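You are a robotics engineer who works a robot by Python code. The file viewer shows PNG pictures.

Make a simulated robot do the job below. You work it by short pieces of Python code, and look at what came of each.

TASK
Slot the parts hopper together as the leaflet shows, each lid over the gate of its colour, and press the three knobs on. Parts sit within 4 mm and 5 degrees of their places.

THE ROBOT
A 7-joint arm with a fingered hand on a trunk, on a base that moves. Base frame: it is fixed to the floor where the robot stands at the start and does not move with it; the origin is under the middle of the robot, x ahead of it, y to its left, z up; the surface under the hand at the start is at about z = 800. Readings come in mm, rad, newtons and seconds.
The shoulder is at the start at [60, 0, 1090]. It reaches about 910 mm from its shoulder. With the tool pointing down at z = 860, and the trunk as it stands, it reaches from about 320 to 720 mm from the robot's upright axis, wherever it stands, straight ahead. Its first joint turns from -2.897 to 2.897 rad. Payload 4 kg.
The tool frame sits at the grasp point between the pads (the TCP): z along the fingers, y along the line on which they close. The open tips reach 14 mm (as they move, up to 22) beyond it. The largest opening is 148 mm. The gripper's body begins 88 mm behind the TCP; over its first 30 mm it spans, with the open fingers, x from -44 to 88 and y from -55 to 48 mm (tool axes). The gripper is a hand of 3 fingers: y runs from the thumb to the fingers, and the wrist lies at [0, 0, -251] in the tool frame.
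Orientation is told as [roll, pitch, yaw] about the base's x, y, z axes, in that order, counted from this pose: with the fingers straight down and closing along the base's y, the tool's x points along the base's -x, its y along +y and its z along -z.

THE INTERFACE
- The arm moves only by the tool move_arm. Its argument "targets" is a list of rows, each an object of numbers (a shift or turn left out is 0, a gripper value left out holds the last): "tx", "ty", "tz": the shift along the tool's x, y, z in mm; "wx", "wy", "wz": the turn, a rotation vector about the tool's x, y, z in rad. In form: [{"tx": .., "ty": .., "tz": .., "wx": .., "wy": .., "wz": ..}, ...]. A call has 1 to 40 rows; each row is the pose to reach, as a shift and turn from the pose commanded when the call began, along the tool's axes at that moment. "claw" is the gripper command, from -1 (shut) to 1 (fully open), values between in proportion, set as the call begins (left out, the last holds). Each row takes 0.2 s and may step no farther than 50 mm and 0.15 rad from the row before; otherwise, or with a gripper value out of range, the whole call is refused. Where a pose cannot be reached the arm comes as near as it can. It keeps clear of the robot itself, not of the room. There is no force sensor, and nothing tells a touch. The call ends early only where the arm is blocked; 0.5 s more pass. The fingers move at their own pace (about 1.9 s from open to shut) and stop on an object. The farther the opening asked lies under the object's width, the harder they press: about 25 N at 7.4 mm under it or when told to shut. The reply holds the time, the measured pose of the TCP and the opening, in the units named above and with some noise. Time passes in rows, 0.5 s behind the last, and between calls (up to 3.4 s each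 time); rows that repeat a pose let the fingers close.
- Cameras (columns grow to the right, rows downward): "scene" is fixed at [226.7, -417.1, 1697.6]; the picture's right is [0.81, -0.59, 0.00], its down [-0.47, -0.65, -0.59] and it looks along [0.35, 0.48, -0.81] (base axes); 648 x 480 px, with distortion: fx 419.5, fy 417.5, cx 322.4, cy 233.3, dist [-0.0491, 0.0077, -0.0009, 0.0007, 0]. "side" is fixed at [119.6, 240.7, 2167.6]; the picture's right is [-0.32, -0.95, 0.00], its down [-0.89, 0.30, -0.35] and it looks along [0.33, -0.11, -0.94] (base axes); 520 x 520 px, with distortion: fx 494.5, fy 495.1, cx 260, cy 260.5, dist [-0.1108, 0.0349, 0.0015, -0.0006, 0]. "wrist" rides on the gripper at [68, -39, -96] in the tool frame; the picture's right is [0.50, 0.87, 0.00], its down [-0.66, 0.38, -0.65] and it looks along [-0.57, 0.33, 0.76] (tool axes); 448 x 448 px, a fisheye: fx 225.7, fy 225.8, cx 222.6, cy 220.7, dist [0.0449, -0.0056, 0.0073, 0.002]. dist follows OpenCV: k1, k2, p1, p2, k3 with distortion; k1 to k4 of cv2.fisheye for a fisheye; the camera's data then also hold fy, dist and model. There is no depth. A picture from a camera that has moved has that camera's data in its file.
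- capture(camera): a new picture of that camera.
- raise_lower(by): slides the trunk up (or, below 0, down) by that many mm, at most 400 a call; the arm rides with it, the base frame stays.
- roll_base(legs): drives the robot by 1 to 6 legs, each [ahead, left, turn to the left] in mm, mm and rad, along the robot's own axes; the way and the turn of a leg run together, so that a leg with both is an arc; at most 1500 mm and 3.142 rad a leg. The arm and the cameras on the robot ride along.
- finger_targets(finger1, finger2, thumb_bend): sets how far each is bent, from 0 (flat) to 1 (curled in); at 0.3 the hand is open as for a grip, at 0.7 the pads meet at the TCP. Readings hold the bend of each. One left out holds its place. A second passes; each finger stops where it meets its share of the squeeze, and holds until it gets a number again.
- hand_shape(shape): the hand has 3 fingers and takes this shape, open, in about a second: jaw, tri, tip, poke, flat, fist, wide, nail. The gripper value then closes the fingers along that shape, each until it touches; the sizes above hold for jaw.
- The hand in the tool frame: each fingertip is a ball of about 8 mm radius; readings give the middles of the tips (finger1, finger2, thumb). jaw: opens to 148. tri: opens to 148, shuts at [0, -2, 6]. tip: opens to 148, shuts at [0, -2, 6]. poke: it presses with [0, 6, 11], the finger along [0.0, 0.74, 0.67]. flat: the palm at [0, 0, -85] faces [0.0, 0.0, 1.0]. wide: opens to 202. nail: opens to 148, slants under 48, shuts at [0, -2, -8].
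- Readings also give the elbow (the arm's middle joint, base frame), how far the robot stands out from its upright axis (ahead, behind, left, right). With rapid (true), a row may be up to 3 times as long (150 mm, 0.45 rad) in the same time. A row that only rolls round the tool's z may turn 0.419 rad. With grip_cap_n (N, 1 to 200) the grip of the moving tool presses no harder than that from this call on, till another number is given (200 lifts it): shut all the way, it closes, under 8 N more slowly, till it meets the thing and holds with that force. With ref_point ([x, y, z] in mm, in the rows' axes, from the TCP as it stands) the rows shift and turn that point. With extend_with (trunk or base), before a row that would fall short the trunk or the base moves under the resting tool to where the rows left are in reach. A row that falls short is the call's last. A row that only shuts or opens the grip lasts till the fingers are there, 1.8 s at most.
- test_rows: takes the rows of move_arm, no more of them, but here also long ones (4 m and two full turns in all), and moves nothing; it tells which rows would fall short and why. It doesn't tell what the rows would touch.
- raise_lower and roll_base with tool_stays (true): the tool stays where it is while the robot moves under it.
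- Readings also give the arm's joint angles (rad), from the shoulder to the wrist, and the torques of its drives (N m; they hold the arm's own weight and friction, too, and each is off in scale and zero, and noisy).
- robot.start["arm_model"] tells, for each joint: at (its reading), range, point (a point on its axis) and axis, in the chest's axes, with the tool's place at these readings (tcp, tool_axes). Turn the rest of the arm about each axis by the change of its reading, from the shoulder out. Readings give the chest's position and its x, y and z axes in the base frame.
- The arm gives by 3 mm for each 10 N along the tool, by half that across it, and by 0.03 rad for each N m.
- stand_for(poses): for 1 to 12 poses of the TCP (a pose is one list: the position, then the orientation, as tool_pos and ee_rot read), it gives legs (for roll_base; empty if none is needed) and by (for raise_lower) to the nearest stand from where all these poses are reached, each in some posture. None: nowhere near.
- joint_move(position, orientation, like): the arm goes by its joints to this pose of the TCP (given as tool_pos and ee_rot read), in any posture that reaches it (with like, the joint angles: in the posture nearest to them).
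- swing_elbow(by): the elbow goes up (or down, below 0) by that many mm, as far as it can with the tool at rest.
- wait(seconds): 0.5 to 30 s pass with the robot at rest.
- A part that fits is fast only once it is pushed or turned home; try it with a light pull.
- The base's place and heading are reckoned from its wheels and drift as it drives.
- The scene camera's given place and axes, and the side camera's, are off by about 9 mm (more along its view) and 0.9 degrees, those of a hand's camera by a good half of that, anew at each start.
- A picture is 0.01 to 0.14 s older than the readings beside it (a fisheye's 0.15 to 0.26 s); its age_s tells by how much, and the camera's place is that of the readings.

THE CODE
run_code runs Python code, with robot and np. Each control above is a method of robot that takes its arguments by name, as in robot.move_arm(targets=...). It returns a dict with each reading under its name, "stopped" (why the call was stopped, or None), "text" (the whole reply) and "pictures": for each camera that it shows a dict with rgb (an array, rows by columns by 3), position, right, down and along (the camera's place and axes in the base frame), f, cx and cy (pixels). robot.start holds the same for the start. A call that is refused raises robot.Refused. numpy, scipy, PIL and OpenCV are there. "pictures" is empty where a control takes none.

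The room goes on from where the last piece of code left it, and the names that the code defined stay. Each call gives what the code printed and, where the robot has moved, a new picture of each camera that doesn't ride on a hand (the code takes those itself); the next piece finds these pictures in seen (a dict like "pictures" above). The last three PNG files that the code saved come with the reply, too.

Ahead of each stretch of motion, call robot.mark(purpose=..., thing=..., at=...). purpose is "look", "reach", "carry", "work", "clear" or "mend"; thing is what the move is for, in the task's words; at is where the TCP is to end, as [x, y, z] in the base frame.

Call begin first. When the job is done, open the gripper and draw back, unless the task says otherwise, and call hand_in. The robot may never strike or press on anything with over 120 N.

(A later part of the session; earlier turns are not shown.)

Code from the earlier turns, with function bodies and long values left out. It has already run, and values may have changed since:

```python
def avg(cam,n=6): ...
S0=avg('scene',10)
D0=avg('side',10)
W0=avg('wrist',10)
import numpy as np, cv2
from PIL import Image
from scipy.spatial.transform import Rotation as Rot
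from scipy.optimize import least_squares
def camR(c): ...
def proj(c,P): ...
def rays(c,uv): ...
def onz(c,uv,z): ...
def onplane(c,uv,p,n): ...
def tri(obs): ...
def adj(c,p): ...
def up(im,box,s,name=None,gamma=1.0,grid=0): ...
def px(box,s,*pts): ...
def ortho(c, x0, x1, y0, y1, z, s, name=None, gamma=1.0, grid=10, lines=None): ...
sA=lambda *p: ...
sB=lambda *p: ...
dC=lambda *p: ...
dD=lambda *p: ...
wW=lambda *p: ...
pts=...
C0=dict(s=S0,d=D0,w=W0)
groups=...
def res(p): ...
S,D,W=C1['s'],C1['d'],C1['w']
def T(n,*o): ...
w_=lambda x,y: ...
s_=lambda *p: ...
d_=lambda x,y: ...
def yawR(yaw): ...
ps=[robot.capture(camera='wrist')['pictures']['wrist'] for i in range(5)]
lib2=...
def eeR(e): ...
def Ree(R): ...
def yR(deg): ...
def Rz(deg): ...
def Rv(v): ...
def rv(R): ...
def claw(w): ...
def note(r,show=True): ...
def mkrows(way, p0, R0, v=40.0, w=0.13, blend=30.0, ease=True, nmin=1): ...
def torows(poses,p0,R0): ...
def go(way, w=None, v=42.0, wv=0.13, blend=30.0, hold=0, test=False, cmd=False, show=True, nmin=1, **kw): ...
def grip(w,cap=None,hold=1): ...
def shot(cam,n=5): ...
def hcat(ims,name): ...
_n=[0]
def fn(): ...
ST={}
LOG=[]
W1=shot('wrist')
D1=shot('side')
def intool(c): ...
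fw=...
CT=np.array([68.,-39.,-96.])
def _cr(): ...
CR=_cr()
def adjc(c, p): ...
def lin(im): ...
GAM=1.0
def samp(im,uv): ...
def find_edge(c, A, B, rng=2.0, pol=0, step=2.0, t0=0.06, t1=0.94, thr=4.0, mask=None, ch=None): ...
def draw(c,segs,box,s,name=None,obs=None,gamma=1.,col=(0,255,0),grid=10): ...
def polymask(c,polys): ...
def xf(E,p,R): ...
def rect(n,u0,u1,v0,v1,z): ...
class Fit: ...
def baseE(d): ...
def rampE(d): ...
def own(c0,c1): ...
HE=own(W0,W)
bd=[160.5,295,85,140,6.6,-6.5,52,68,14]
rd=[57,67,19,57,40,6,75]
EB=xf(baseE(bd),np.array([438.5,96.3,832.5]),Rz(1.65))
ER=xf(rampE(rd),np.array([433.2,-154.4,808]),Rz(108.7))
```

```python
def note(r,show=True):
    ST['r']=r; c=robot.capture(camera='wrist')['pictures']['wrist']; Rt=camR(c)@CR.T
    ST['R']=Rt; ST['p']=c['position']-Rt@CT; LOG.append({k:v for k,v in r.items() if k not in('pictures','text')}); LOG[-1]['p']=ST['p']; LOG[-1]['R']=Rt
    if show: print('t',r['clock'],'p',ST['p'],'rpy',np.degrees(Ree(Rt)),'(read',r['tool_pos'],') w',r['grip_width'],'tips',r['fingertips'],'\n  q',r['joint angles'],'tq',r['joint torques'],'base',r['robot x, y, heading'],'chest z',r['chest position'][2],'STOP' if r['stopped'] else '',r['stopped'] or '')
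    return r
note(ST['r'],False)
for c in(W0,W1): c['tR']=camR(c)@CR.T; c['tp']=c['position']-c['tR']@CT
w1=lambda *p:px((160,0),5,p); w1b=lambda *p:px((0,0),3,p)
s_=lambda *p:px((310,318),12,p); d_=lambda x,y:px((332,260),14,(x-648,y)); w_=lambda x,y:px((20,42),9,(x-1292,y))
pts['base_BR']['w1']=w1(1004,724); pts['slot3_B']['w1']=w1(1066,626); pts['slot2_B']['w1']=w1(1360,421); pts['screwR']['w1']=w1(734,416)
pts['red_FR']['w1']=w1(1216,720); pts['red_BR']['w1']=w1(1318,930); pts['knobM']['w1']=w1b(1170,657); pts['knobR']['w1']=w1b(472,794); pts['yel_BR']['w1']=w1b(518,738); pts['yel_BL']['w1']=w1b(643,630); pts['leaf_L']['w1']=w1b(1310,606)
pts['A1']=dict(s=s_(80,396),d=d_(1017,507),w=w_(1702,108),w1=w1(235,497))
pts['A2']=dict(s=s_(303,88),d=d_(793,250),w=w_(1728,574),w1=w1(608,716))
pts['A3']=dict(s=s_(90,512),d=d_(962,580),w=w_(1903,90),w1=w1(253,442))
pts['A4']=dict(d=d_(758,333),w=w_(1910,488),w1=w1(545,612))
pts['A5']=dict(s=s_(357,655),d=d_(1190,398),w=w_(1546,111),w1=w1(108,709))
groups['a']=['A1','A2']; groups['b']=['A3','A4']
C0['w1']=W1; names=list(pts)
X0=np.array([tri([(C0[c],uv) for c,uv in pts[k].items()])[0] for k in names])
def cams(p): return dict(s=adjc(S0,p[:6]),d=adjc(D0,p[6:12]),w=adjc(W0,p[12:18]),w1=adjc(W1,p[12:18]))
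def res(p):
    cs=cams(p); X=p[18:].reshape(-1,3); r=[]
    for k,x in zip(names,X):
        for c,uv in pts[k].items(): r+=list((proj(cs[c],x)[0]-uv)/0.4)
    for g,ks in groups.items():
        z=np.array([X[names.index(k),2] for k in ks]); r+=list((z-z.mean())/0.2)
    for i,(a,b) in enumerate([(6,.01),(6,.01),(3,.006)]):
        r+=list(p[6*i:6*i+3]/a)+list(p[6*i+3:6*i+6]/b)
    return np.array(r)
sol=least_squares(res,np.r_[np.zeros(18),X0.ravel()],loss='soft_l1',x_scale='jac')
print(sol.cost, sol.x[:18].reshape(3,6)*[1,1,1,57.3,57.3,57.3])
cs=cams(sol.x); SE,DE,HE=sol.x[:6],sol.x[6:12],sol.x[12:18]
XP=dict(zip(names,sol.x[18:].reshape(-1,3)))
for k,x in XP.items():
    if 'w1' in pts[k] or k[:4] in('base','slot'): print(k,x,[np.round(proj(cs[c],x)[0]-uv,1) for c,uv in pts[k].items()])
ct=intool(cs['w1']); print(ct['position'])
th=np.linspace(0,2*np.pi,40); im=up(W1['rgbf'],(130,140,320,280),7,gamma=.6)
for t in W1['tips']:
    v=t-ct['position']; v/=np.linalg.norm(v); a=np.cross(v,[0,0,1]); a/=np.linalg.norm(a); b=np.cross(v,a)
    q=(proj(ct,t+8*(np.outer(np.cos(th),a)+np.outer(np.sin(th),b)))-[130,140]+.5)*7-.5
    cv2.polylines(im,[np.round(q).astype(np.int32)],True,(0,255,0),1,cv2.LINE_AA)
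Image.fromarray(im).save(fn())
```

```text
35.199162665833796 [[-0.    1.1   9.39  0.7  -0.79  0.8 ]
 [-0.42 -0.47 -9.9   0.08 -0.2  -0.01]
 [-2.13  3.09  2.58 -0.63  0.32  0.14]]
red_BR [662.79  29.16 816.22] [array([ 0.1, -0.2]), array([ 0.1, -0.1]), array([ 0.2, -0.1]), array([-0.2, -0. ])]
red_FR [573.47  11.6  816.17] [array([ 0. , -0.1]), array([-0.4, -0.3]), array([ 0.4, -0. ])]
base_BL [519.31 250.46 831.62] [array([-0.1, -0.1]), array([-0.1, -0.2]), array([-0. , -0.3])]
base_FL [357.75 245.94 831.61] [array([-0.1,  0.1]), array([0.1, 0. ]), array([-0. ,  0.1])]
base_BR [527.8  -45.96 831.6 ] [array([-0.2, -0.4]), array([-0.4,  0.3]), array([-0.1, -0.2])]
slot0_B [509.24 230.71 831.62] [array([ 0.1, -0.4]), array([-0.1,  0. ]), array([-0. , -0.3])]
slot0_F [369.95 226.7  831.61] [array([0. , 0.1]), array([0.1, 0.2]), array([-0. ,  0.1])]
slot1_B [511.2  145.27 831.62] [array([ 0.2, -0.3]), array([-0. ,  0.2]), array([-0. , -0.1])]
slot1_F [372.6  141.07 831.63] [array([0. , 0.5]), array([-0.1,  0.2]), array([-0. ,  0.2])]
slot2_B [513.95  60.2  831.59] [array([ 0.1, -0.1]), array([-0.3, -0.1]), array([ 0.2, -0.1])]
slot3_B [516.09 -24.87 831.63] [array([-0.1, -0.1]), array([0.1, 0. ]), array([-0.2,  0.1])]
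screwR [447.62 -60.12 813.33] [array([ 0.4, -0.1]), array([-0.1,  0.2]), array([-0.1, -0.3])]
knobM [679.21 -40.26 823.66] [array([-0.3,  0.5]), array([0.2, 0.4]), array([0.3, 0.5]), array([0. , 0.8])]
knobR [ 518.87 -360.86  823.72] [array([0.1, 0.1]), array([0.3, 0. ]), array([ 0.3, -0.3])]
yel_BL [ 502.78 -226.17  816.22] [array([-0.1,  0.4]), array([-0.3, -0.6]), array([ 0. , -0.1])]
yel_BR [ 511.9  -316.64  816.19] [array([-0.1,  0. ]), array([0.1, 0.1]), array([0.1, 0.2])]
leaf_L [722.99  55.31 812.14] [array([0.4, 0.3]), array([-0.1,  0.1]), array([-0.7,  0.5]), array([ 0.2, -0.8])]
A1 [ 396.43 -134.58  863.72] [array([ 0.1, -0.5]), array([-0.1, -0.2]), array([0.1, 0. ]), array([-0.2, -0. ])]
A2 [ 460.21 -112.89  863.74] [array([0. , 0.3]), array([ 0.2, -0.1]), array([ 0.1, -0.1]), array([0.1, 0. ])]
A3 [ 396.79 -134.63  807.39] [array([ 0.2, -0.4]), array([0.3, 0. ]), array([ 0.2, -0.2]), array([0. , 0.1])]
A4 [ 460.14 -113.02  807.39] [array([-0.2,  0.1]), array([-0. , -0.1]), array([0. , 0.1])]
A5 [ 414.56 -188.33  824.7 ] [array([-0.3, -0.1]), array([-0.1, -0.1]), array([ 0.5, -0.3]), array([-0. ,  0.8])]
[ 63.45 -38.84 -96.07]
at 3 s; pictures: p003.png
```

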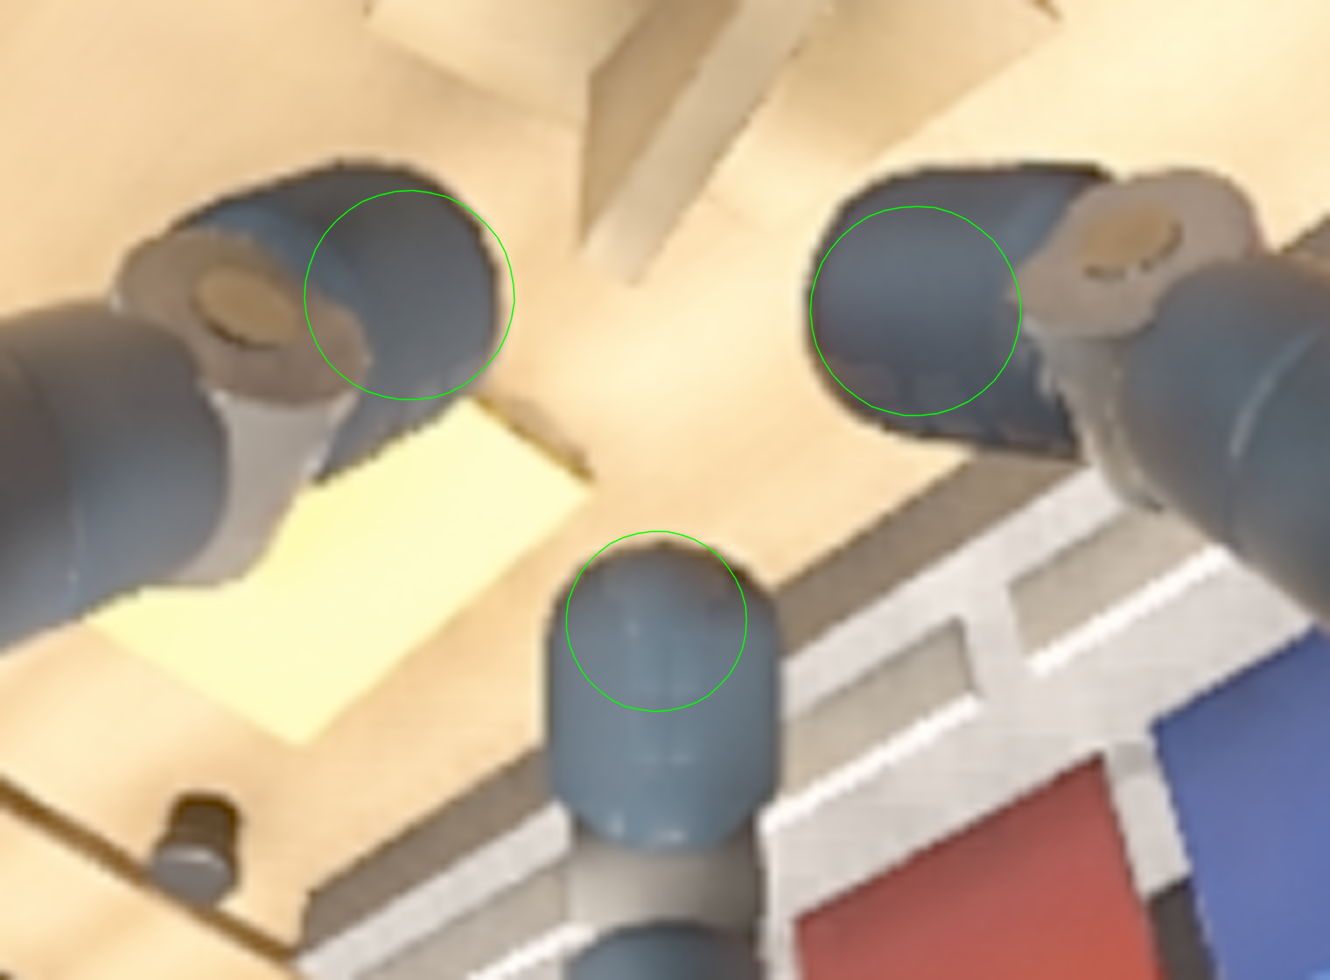

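```python
def fingers(tips):
    # joints of each finger in the tool frame: MCP, PIP, DIP, tip
    out=[]
    for t,az in zip(tips,(30,150,-90)):
        e=np.array([np.cos(np.radians(az)),np.sin(np.radians(az)),0]); r=float(np.array(t)@e)
        k=(r-22.7)/(82-22.7); dz=t[2]-6
        f=lambda a,b:(e*(a[0]+k*(b[0]-a[0]))+np.array([0,0,a[1]+k*(b[1]-a[1])]))
        out.append([f((38,-91),(38,-91)),f((56.3,-40),(70.2,-49.4)),f((34.5,-7.5),(84.8,-14.3))+[0,0,dz],np.array(t,float)])
    return out
def fmask(c,extra=2.):
    ct=intool(adjc(c,HE)); m=np.zeros((448,448),np.uint8); m[385:]=1
    for J in fingers(c['tips']):
        for (a,b,r) in((J[0],J[1],14),(J[1],J[2],12.5),(J[2],J[3],10.5)):
            for t in np.linspace(0,1,10):
                p=a+t*(b-a); d=np.linalg.norm(p-ct['position']); q=proj(ct,p)[0]
                cv2.circle(m,(int(q[0]),int(q[1])),int(np.arcsin(min(r/d,1))*226*1.08+extra),1,-1)
    return m
def pose4(v): return np.array(v[:3]),Rz(v[3])
F=Fit()
F.add('HE',HE,[3,3,3,.006,.006,.006]); F.add('SE',SE,[6,6,6,.01,.01,.01]); F.add('DE',DE,[6,6,6,.01,.01,.01])
F.pri['HE']=(np.zeros(6),F.pri['HE'][1]); F.pri['SE']=(np.zeros(6),F.pri['SE'][1]); F.pri['DE']=(np.zeros(6),F.pri['DE'][1])
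F.add('B',[443,100.5,831.6,1.65],[5,5,5,1]); F.add('bd',[161,296.5,85.3,140,6.6,-6.5,52,68,14],2)
F.add('A',[437.3,-150.8,807.4,108.7],[5,5,5,2]); F.add('rd',[57,67,18,56.5,40,6,75],2)
mB=lambda v:xf(baseE(v['bd']),*pose4(v['B'])); mA=lambda v:xf(rampE(v['rd']),*pose4(v['A']))
allB=[k for k in baseE(bd) if k[0] in 'osp' and not(k[0]=='s' and k[2] in 'FB')]
ends=[('s%d%s'%(i,e),dict(t0=.3,t1=.7)) for i in range(4) for e in 'FB']
wc=lambda c:(lambda v:adjc(c,v['HE'])); scf=lambda c:(lambda v:adjc(c,v['SE'])); dcf=lambda c:(lambda v:adjc(c,v['DE']))
F.see(wc(W0),mB,[k for k in allB if k not in('oF',)]+ends+['f0B','f1B','f2B'],mask=fmask(W0),thr=6)
F.see(wc(W1),mB,['oR','oB','s3L','s3R','s2L','s2R','p2F','p2L','p2B','p2R','f2B','f2L','s3B','s2B'],mask=fmask(W1),thr=6)
F.see(scf(S0),mB,[k for k in allB if k not in('oF',)]+ends,mask=polymask(S0,[[(240,205),(258,205),(278,262),(266,270),(258,262)]]),thr=6)
F.see(dcf(D1),mB,[k for k in allB if k not in('oF',)]+ends,thr=6)
F.see(wc(W0),mA,['tB','bB','vBL','vBR','tL','tR','finL','finR','finB'])
F.see(wc(W1),mA,['tB','bB','vBL','vBR','tL','tR','tF','finL','finR','finB','finF','frL'],mask=fmask(W1),thr=3)
F.see(scf(S0),mA,['tB','tF','tL','tR','bL','vBL','finL','finR','frL'],thr=3)
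F.see(dcf(D0),mA,['tB','tF','tL','tR','bB','finL','finR'],thr=3)
import time; t=time.time(); F.solve(); print(time.time()-t)
for i in range(8): F.rep(i)
F.pic([1,5],(160,0,448,200),5,fn()); F.pic([0,4],(20,30,340,240),5,fn());
```

```text
HE [-2.702  3.338  2.372 -0.01   0.007  0.002] +- [0.554 1.363 1.581 0.001 0.003 0.003]
SE [-2.212  3.485 10.672  0.014 -0.012  0.013] +- [2.229 2.549 2.445 0.002 0.003 0.004]
DE [-3.922  1.048 -7.08   0.002 -0.001 -0.001] +- [4.373 4.66  2.969 0.003 0.003 0.004]
B [442.888 100.15  832.054   1.679] +- [0.861 0.857 2.184 0.231]
bd [162.169 297.215  85.2   139.175   6.013  -6.935  51.352  68.149  17.316] +- [0.453 0.62  0.174 0.385 0.052 0.128 0.168 0.17  0.132]
A [ 437.389 -150.712  808.883  108.735] +- [0.601 0.792 2.228 0.247]
rd [57.374 67.153 17.562 56.213 43.055  7.555 74.253] +- [0.243 0.229 0.522 0.289 0.421 0.086 0.415]
rms [(685, 0.15), (299, 0.14), (336, 0.14), (358, 0.14), (95, 0.15), (196, 0.15), (95, 0.14), (47, 0.17)]
4.873173952102661
oL(37) -0.00; oB(40) 0.00; oR(38) 0.01; s0L(35) -0.00; s0R(35) -0.10; s1L(37) -0.10; s1R(38) -0.15; s2L(40) 0.10; s2R(40) 0.20; s3L(36) -0.11; s3R(40) 0.00; p0F(17) -0.00; p0L(14) -0.01; p0B(16) -0.10; p0R(15) 0.19; p1F(20) 0.05; p1L(15) -0.11; p1B(18) -0.10; p1R(15) 0.09; p2F(21) 0.00; p2L(15) 0.39; p2B(19) -0.10; p2R(16) -0.10; s0F(2) 0.21; s0B(2) 0.05; s1F(2) -0.04; s1B(2) 0.25; s2F(2) 0.12; s2B(2) -0.15; s3F(2) -0.03; s3B(2) -0.10; f0B(16) 0.10; f1B(18) 0.10; f2B(18) 0.10
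oR(40) 0.00; oB(16) 0.01; s3L(40) 0.10; s3R(40) -0.00; s2L(8) 0.10; s2R(12) 0.04; p2F(26) 0.00; p2L(18) -0.00; p2B(26) 0.00; p2R(22) -0.01; f2B(24) 0.10; f2L(23) -0.20; s3B(2) -0.10; s2B(2) 0.05
oL(14) -0.11; oB(40) 0.00; oR(31) 0.09; s0L(13) -0.01; s0R(13) 0.00; s1L(14) -0.01; s1R(14) -0.10; s2L(25) -0.09; s2R(25) -0.11; s3L(26) 0.00; s3R(26) -0.21; p0F(3) -0.11; p0B(9) 0.00; p0R(1) -0.20; p1F(7) -0.00; p1L(4) -0.06; p1B(10) -0.05; p1R(3) -0.01; p2F(11) 0.10; p2L(10) -0.05; p2B(11) -0.10; p2R(10) 0.09; s0F(2) 0.10; s0B(2) -0.05; s1F(2) -0.25; s1B(2) -0.05; s2F(2) -0.09; s2B(2) 0.15; s3F(2) -0.04; s3B(2) 0.05
oL(24) -0.02; oB(40) 0.01; oR(22) -0.11; s0L(21) -0.02; s0R(21) 0.01; s1L(21) -0.01; s1R(21) 0.01; s2L(21) -0.11; s2R(21) 0.00; s3L(21) -0.20; s3R(21) -0.00; p0F(10) -0.01; p0L(5) 0.18; p0B(10) 0.01; p0R(8) 0.11; p1F(10) -0.01; p1L(3) 0.18; p1B(10) 0.00; p1R(8) 0.10; p2F(5) 0.09; p2L(1) 0.19; p2B(10) 0.00; p2R(8) -0.01; s0F(2) -0.21; s0B(2) -0.09; s1F(2) -0.00; s1B(2) 0.00; s2F(2) 0.10; s2B(2) 0.00; s3F(2) -0.05; s3B(2) -0.00
tB(22) -0.00; bB(19) -0.01; vBL(9) -0.01; vBR(9) -0.10; tL(7) -0.00; tR(5) 0.19; finL(11) -0.11; finR(11) 0.10; finB(2) 0.25
tB(38) 0.09; bB(29) -0.01; vBL(2) -0.47; vBR(10) -0.30; tL(22) -0.04; tR(12) 0.13; tF(18) -0.02; finL(24) -0.10; finR(22) -0.01; finB(3) -0.01; frL(16) 0.15
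tB(13) 0.02; tF(13) 0.09; tL(14) 0.05; tR(13) -0.00; bL(11) 0.10; vBL(3) -0.09; finL(9) -0.00; finR(9) 0.10; frL(10) -0.10
tB(10) 0.21; tF(9) -0.11; tL(5) -0.11; tR(5) -0.09; bB(8) 0.07; finL(5) -0.01; finR(5) 0.00
at 3 s; pictures: p004.png, p005.png
```

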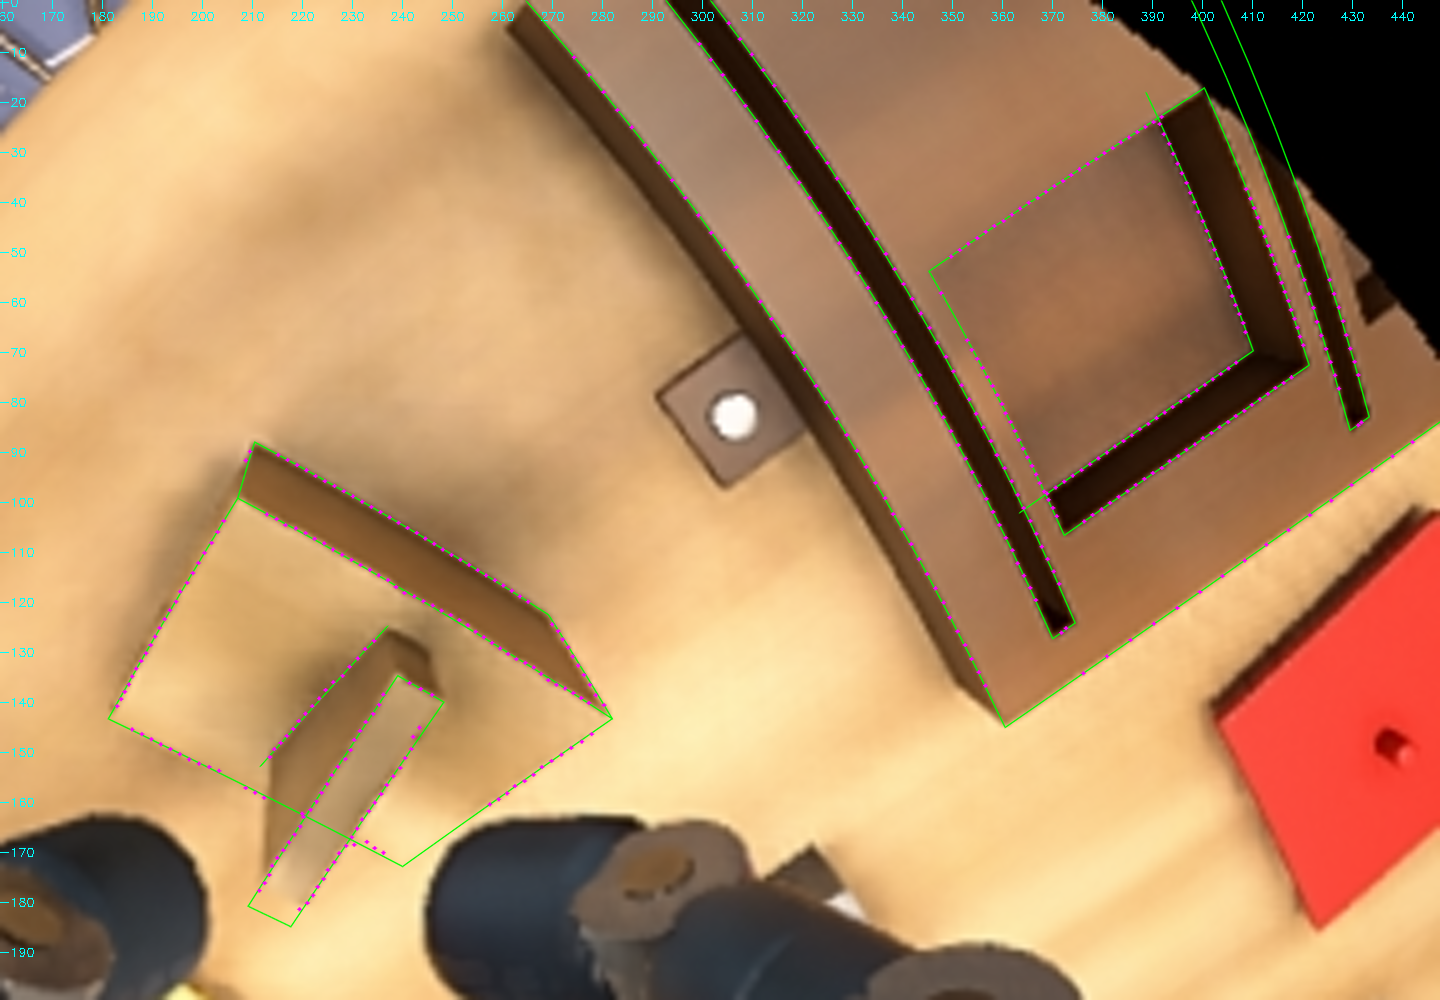

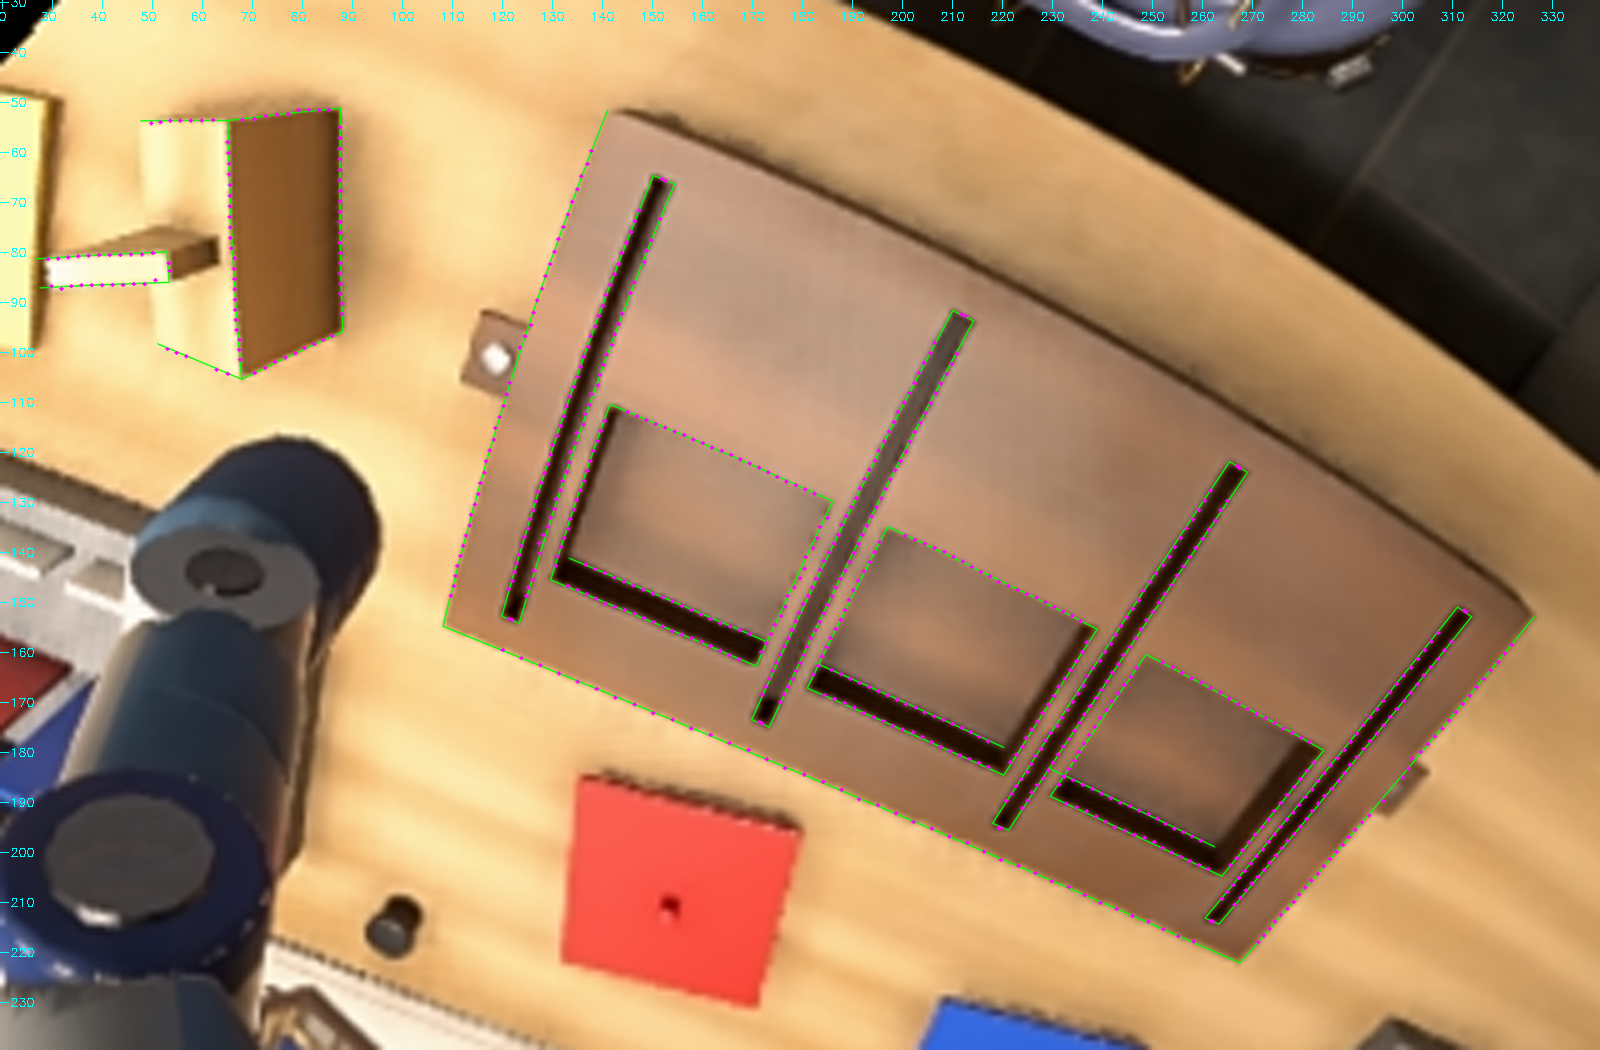

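```python
HE,SE,DE=F.v['HE'],F.v['SE'],F.v['DE']; BP=F.v['B'].copy(); bd=F.v['bd'].copy(); rd=F.v['rd'].copy(); AP=F.v['A'].copy()
R=yR(AP[3]-180); p=np.array([AP[0],AP[1],879.5])+R@[0.5,3.9,0]
go([(p,R)],v=25)
grip(0,hold=1)
W2=shot('wrist')
ER=xf(rampE(rd),*pose4(AP))
draw(adjc(W2,HE),list(ER.values()),(100,40,380,300),5,fn());
```

```text
t 4.5 p [ 441.27 -148.24  879.32] rpy [ -0.17  -0.11 -71.26] (read [440.0, -147.8, 878.9] ) w 30.5 tips [[19.9, 11.3, 5.6], [-20.1, 10.6, 6.0], [0.1, -22.7, 6.5]] 
  q [-0.141, 0.571, -0.623, 2.03, 0.506, 0.696, -1.133] tq [0.8, -13.03, -2.37, -4.2, 0.04, 0.06, 0.02] base [1.3, -0.7, 0.001] chest z 1089.9  
t 6.0 p [ 441.31 -148.24  879.14] rpy [ -0.14  -0.12 -71.27] (read [440.0, -147.8, 878.7] ) w 9.9 tips [[6.4, 4.6, 6.4], [-8.8, 6.0, 5.4], [0.0, -15.8, 5.7]] 
  q [-0.141, 0.571, -0.621, 2.032, 0.508, 0.696, -1.133] tq [0.69, -13.56, -2.73, -4.42, 0.1, 0.0, -0.03] base [1.3, -0.7, 0.001] chest z 1089.9
at 6 s; pictures: scene, side, p006.png
```

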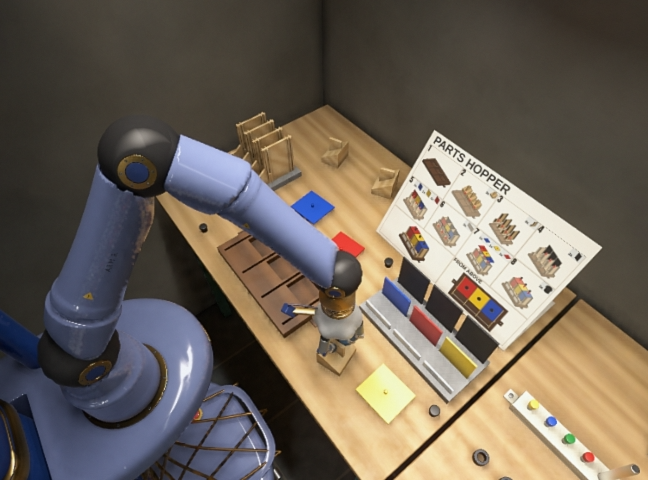

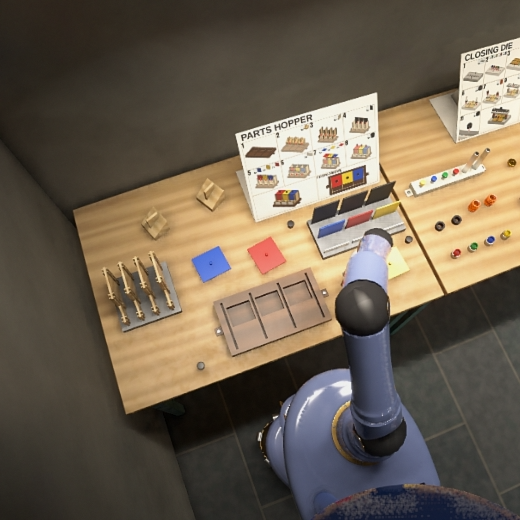

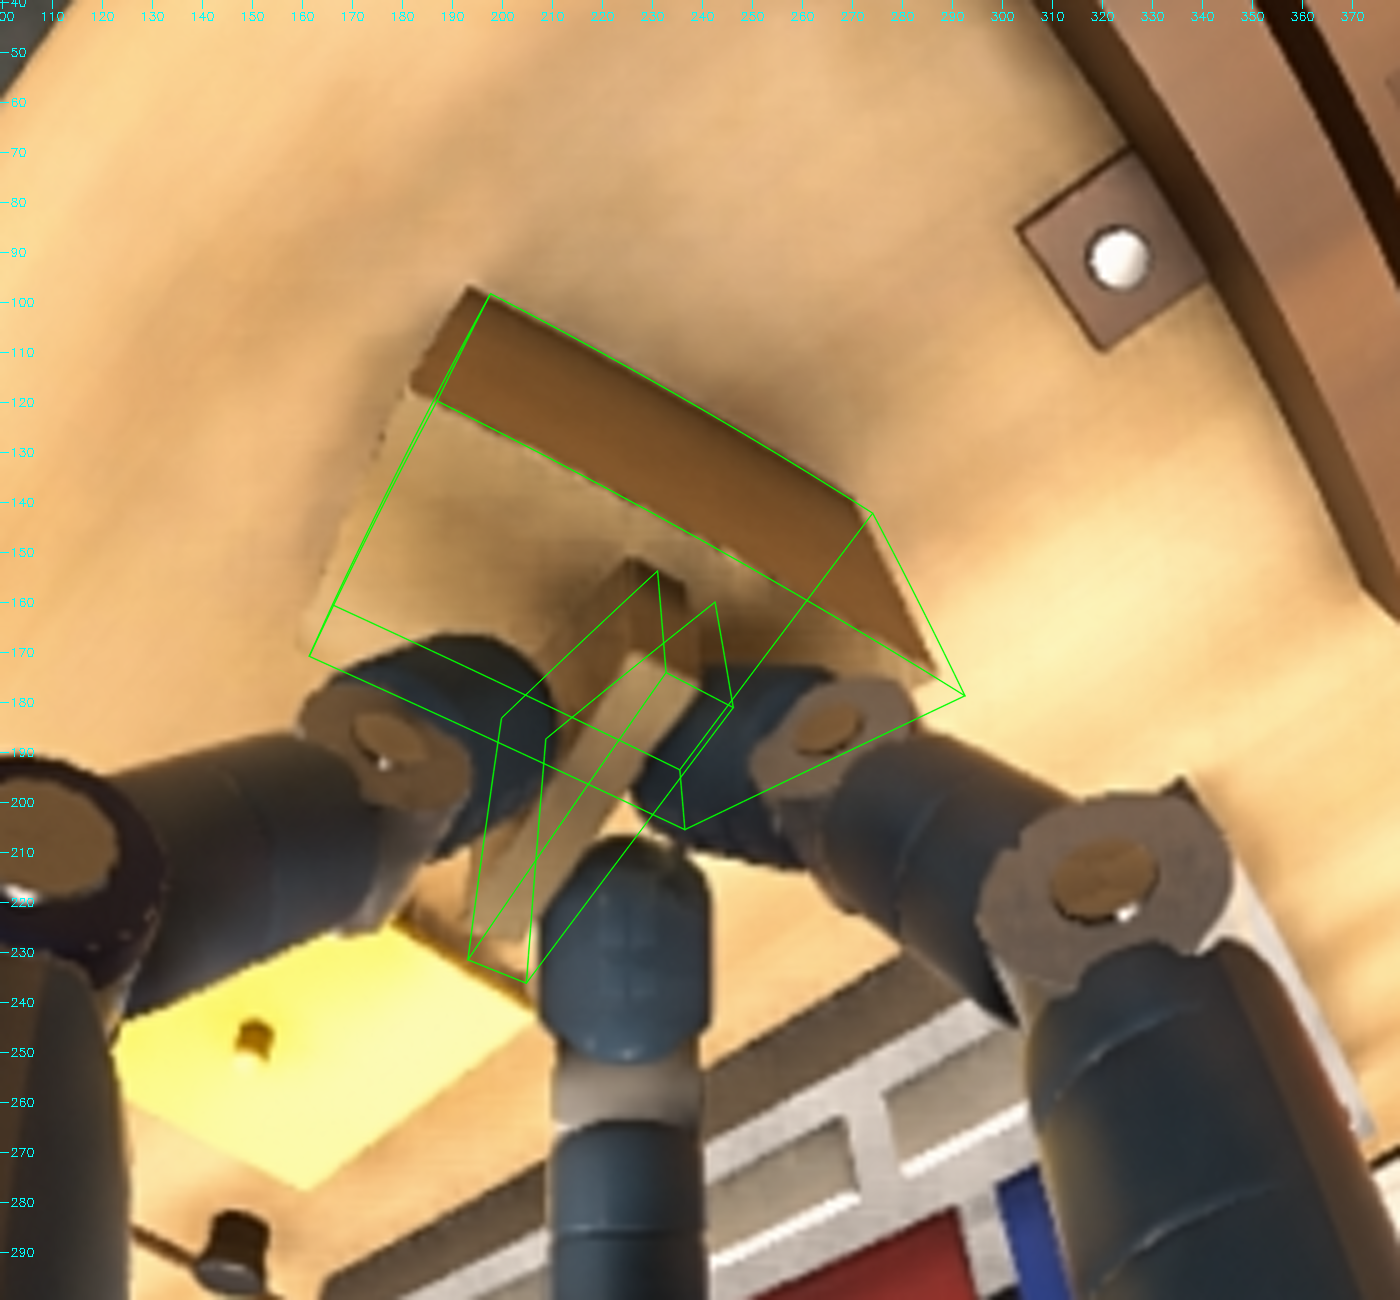

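```python
def hop(u,v,z=0.): return np.array(BP[:3])+Rz(BP[3])@np.array([u,v,z],float)
pu=(bd[5]+bd[6])/2
R=yR(BP[3]-180); p=hop(pu,0,0)+R@[0,6.5,0]; p[2]=915
robot.mark(purpose='carry',thing='first ramp',at=[float(p[0]),float(p[1]),885])
go([(ST['p']+[0,0,45],ST['R']),(p+[0,0,12],R),(p,R)],blend=25)
W3=shot('wrist'); S3=shot('scene'); D3=shot('side')
up(W3['rgbf'],(0,0,448,448),3,fn(),grid=20);
```

```text
t 10.0 p [464.88  94.7  915.68] rpy [  -0.22   -0.02 -178.25] (read [463.4, 94.9, 915.7] ) w 9.5 tips [[5.2, 3.6, 4.6], [-5.3, 4.9, 2.9], [0.8, -12.6, 5.7]] 
  q [-1.059, 0.705, -1.084, 1.986, 0.787, 0.948, 1.107] tq [0.27, -13.64, -5.04, -4.61, 0.09, 0.0, -0.03] base [1.3, -0.7, 0.001] chest z 1089.9
at 10 s; pictures: scene, side, p007.png
```

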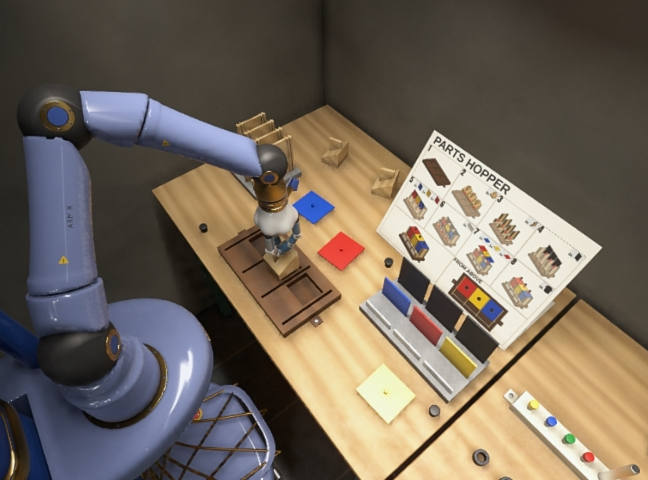

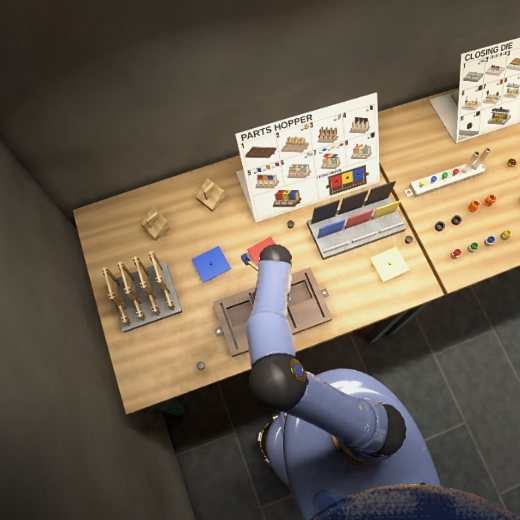

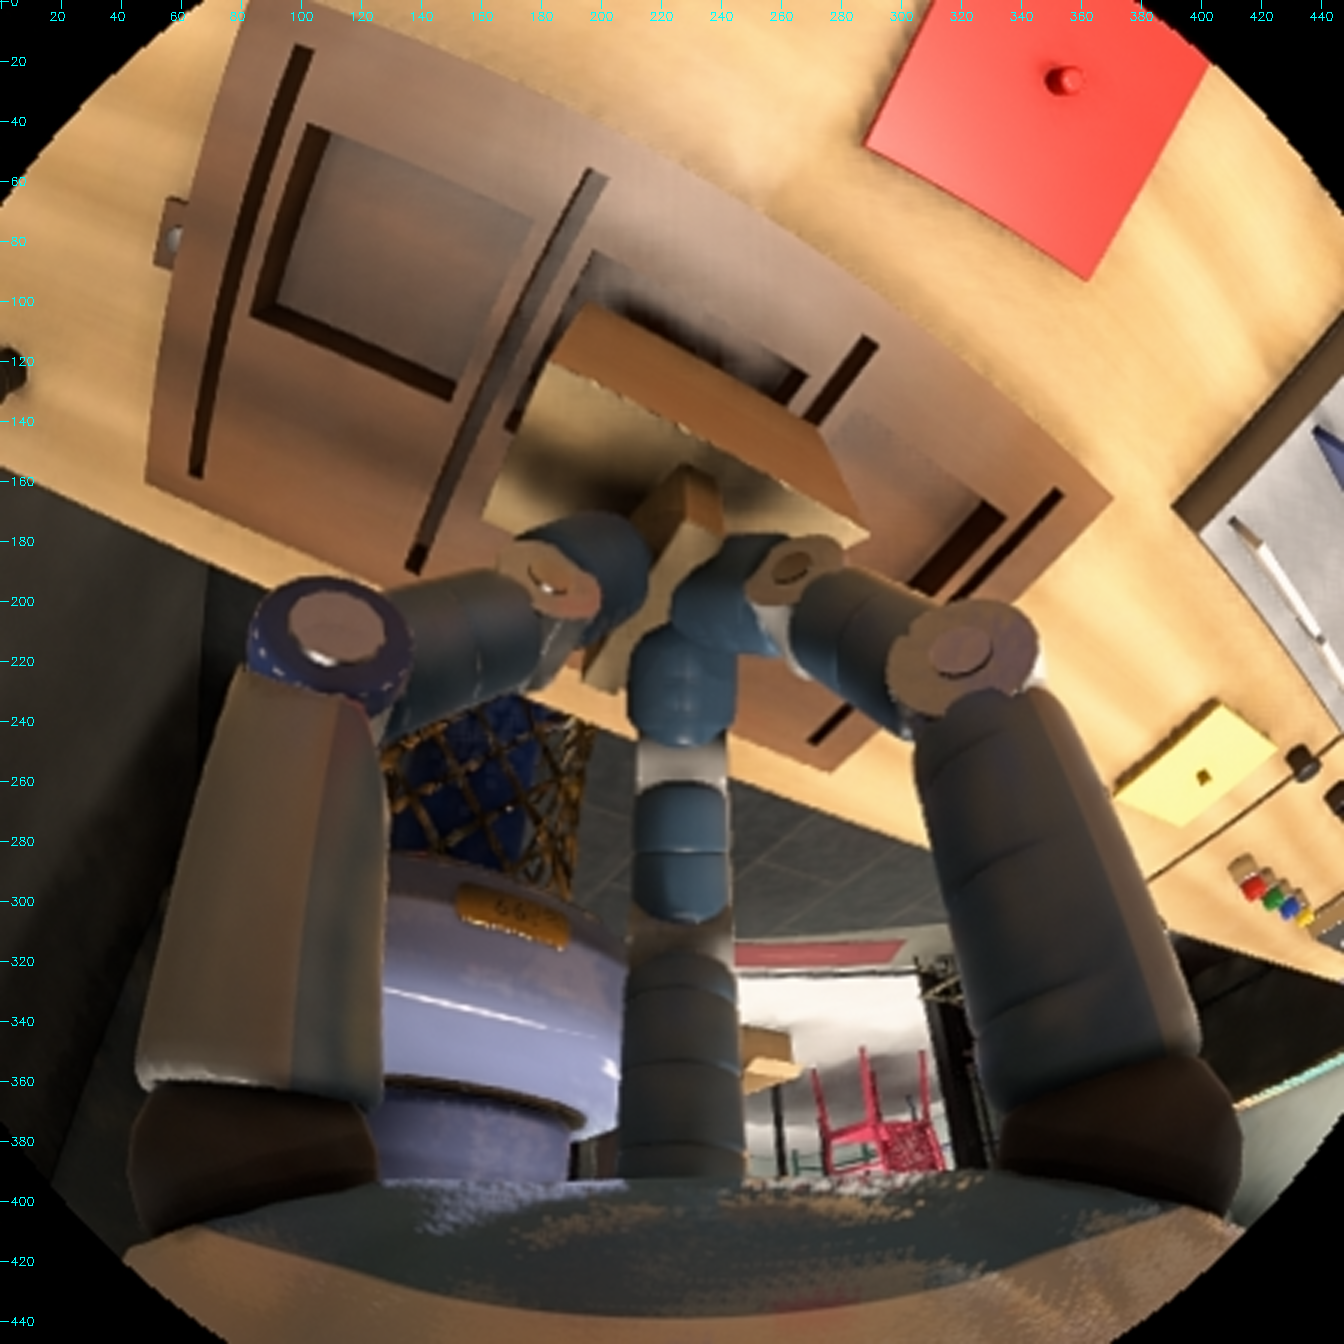

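```python
def pose6(v,yaw0): return np.array(v[:3]),Rz(yaw0)@Rv(np.radians(v[3:6]))
m3=fmask(W3)|polymask(W3,[[(195,98),(276,140),(293,182),(200,240),(156,175)]])
F.see(wc(W3),mB,['oL','oB','oR','oF','s0L','s0R','s1L','s1R','s2L','s2R','s3L','s3R','p0F','p0L','p0B','p0R','p1B','p1L','p1R','p2R','p2B','f0F','f0L']+ends,mask=m3,thr=6)
F.see(wc(W2),mB,['oR','s3L','s3R','oB'],mask=fmask(W2),thr=6)
F.solve((3,1.5)); F.rep(8)
HE,SE,DE=F.v['HE'],F.v['SE'],F.v['DE']; BP=F.v['B'].copy(); bd=F.v['bd'].copy(); rd=F.v['rd'].copy()
G=Fit(); p=ST['p']+ST['R']@[-.5,-5,70]; G.add('P',[*p,0,0,0],[5,5,5,5,5,5])
mP=lambda v:xf(rampE(rd),*pose6(v['P'],BP[3]))
G.see(lambda v:adjc(W3,HE),mP,['tB','bB','vBL','vBR','tL','tR','finL','finR','finB','fvBL','fvBR'],mask=fmask(W3),thr=3)
G.see(lambda v:adjc(S3,SE),mP,['bR','bF','vFR','vBR','vFL','tF',('tR',dict(t1=.9))],thr=3)
G.solve((5,3,1.5)); G.rep(0); G.rep(1); print('target',hop((bd[5]+bd[6])/2,0))
hcat([G.pic([0],(140,70,310,240),6),G.pic([1],(255,235,310,290),16,alledges=False)],fn())
```

```text
HE [-2.507  3.383  2.464 -0.01   0.007  0.002] +- [0.123 1.342 1.544 0.001 0.    0.   ]
SE [-1.486  3.234  9.763  0.014 -0.012  0.012] +- [1.963 2.472 1.996 0.002 0.002 0.001]
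DE [-4.737  1.602 -8.869  0.003 -0.    -0.001] +- [4.33  4.647 2.122 0.003 0.003 0.001]
B [443.083 100.493 831.622   1.722] +- [0.117 0.038 2.047 0.025]
bd [162.32  297.488  85.361 139.479   6.053  -6.966  51.402  68.355  16.986] +- [0.261 0.092 0.023 0.228 0.038 0.117 0.117 0.082 0.112]
A [ 437.735 -150.772  808.364  108.764] +- [0.103 0.112 2.073 0.091]
rd [57.49  67.271 17.695 56.292 43.214  7.556 74.432] +- [0.202 0.131 0.499 0.278 0.39  0.083 0.355]
rms [(689, 0.15), (300, 0.15), (321, 0.12), (345, 0.12), (95, 0.16), (200, 0.17), (94, 0.12), (47, 0.21), (266, 0.33), (118, 0.14)]
oL(39) -0.44; oR(3) 0.06; oF(1) -0.25; s0L(40) 0.01; s0R(40) -0.09; s2L(4) -0.32; s2R(2) -0.94; p0L(28) 0.21; p1B(25) 0.12; p1L(25) -0.40; f0F(31) 0.03; f0L(26) 0.32; s0F(2) 0.91
P [462.322 100.019 844.794  -0.426   0.301   0.843] +- [0.067 0.111 0.254 0.132 0.071 0.093]
rms [(140, 0.28), (36, 0.38)]
tB(35) 0.00; bB(38) 0.01; vBL(10) -0.03; vBR(15) -0.06; tL(21) 0.24; finL(8) -0.05; finB(1) -0.16; fvBL(6) 0.26; fvBR(6) 0.03
bR(10) 0.84; bF(10) -0.26; vBR(2) 1.12; vFL(2) 0.67; tR(12) 0.05
target [465.29 101.16 831.62]
at 10 s; pictures: p008.png
```

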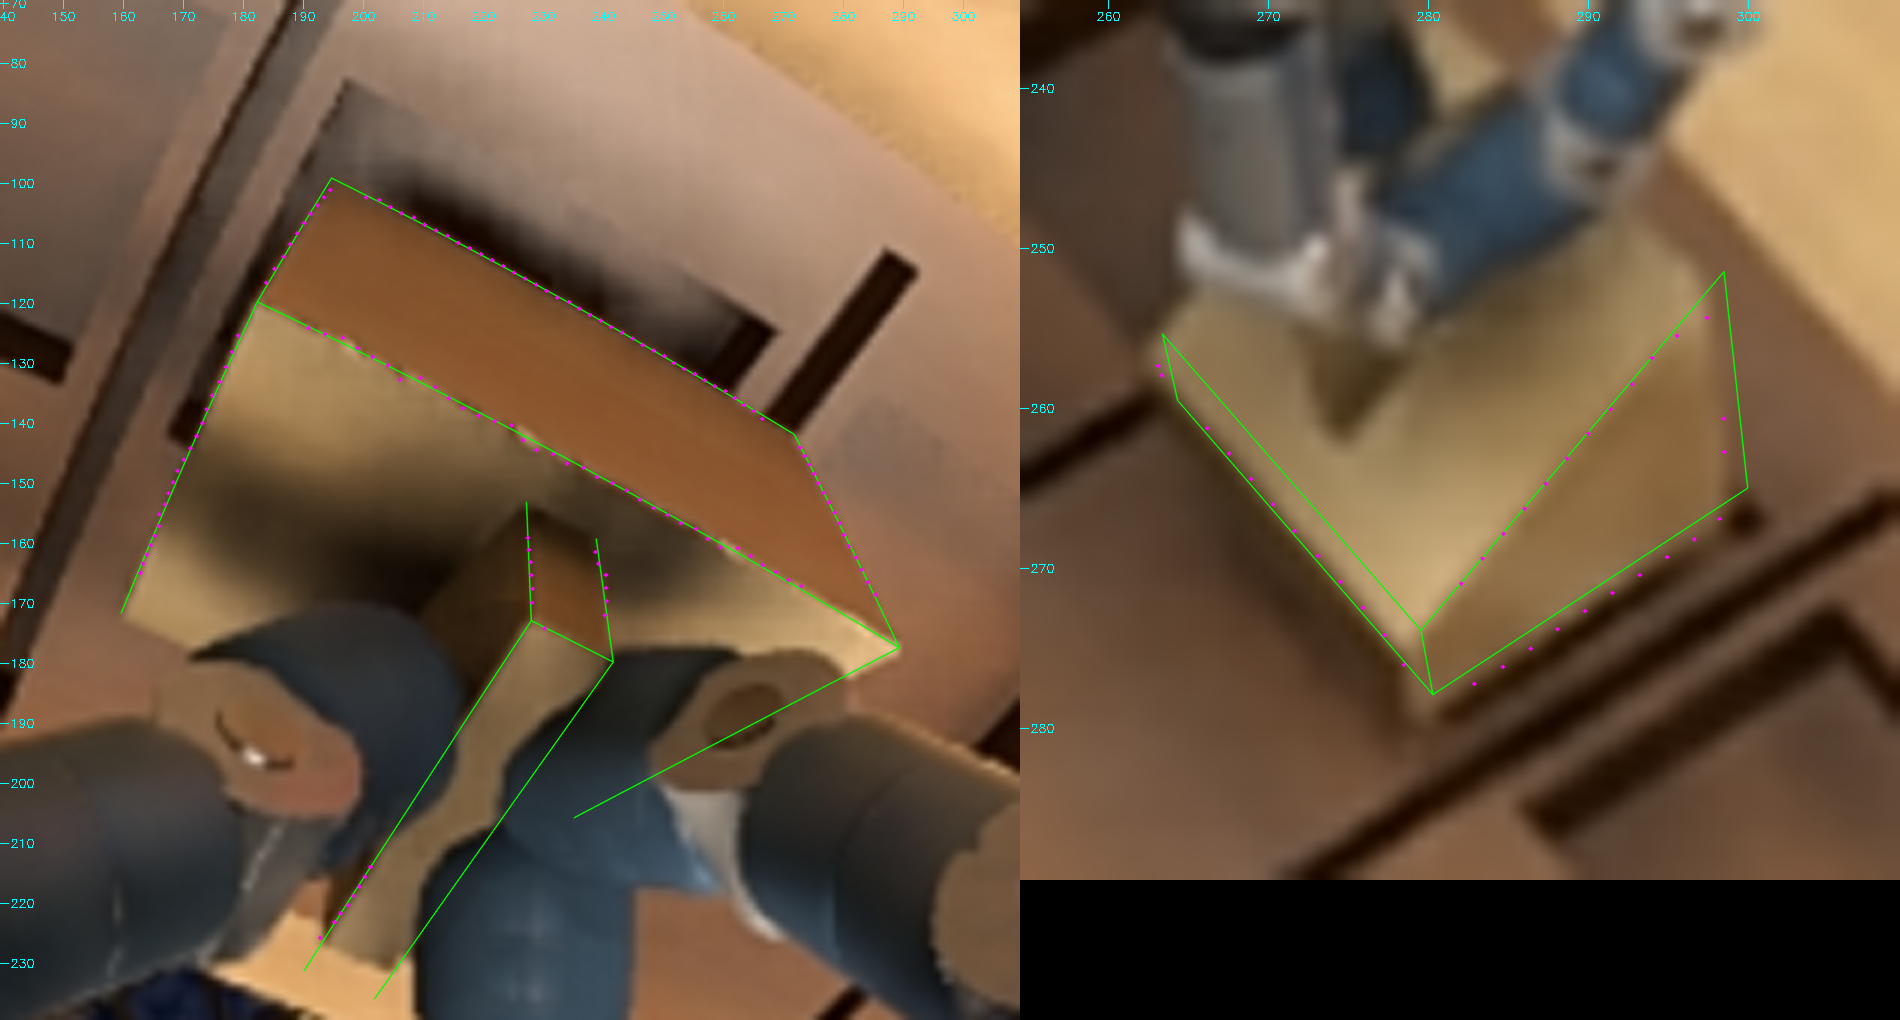

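```python
def tooladj(c,p):
    # shift (base axes, mm) and turn about the TCP (rad) of the hand that carries the camera
    d=dict(c); Q=Rv(p[3:6]); R=Q@camR(c); d['position']=c['tp']+p[:3]+Q@(c['position']-c['tp']); d['right'],d['down'],d['along']=R.T; return d
G=Fit(); G.add('V',np.zeros(6),[3,3,3,.01,.01,.01])
G.see(lambda v:tooladj(adjc(W3,HE),v['V']),lambda v:mB(F.v),['oL','oB','oR','oF','s0L','s0R','s1L','s1R','s2L','s2R','s3L','s3R','p0F','p0L','p0B','p0R','p1B','p1L','p1R','p2R','p2B','f0F','f0L']+ends,mask=m3,thr=6)
G.measure(1); a=G.pic([0],(40,0,380,260),4,fn())
G.solve((6,4,2,1.2)); G.rep(0); G.pic([0],(40,0,380,260),4,fn());
for l in LOG: print(np.array(l['tool_pos'])-l.get('p',0), l['joint angles'])
```

```text
V [-0.119  1.189  1.631 -0.013 -0.003 -0.   ] +- [0.186 0.168 0.149 0.001 0.002 0.001]
rms [(257, 0.28)]
oL(30) -0.63; oR(2) -0.03; oF(1) 0.55; s0L(40) -0.04; s0R(40) -0.02; s2R(2) 0.08; s3L(8) 0.15; p0L(28) 0.27; p1B(24) 0.07; p1L(24) -0.32; f0F(30) 0.05; f0L(26) 0.08; s0F(2) 0.53
[ 387.9   79.2 1041. ] [-0.682, 0.014, -0.45, 2.096, 0.007, 1.031, -1.342]
[ 435.4 -153.9  935.8] [-0.216, 0.456, -0.726, 2.005, 0.403, 0.826, -1.065]
[-0.68 -1.2  -0.12] [-0.216, 0.456, -0.726, 2.005, 0.403, 0.826, -1.065]
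[-1.27  0.44 -0.42] [-0.141, 0.571, -0.623, 2.03, 0.506, 0.696, -1.133]
[-1.31  0.44 -0.44] [-0.141, 0.571, -0.621, 2.032, 0.508, 0.696, -1.133]
[-1.48  0.2   0.02] [-1.059, 0.705, -1.084, 1.986, 0.787, 0.948, 1.107]
at 10 s; pictures: p009.png, p010.png
```

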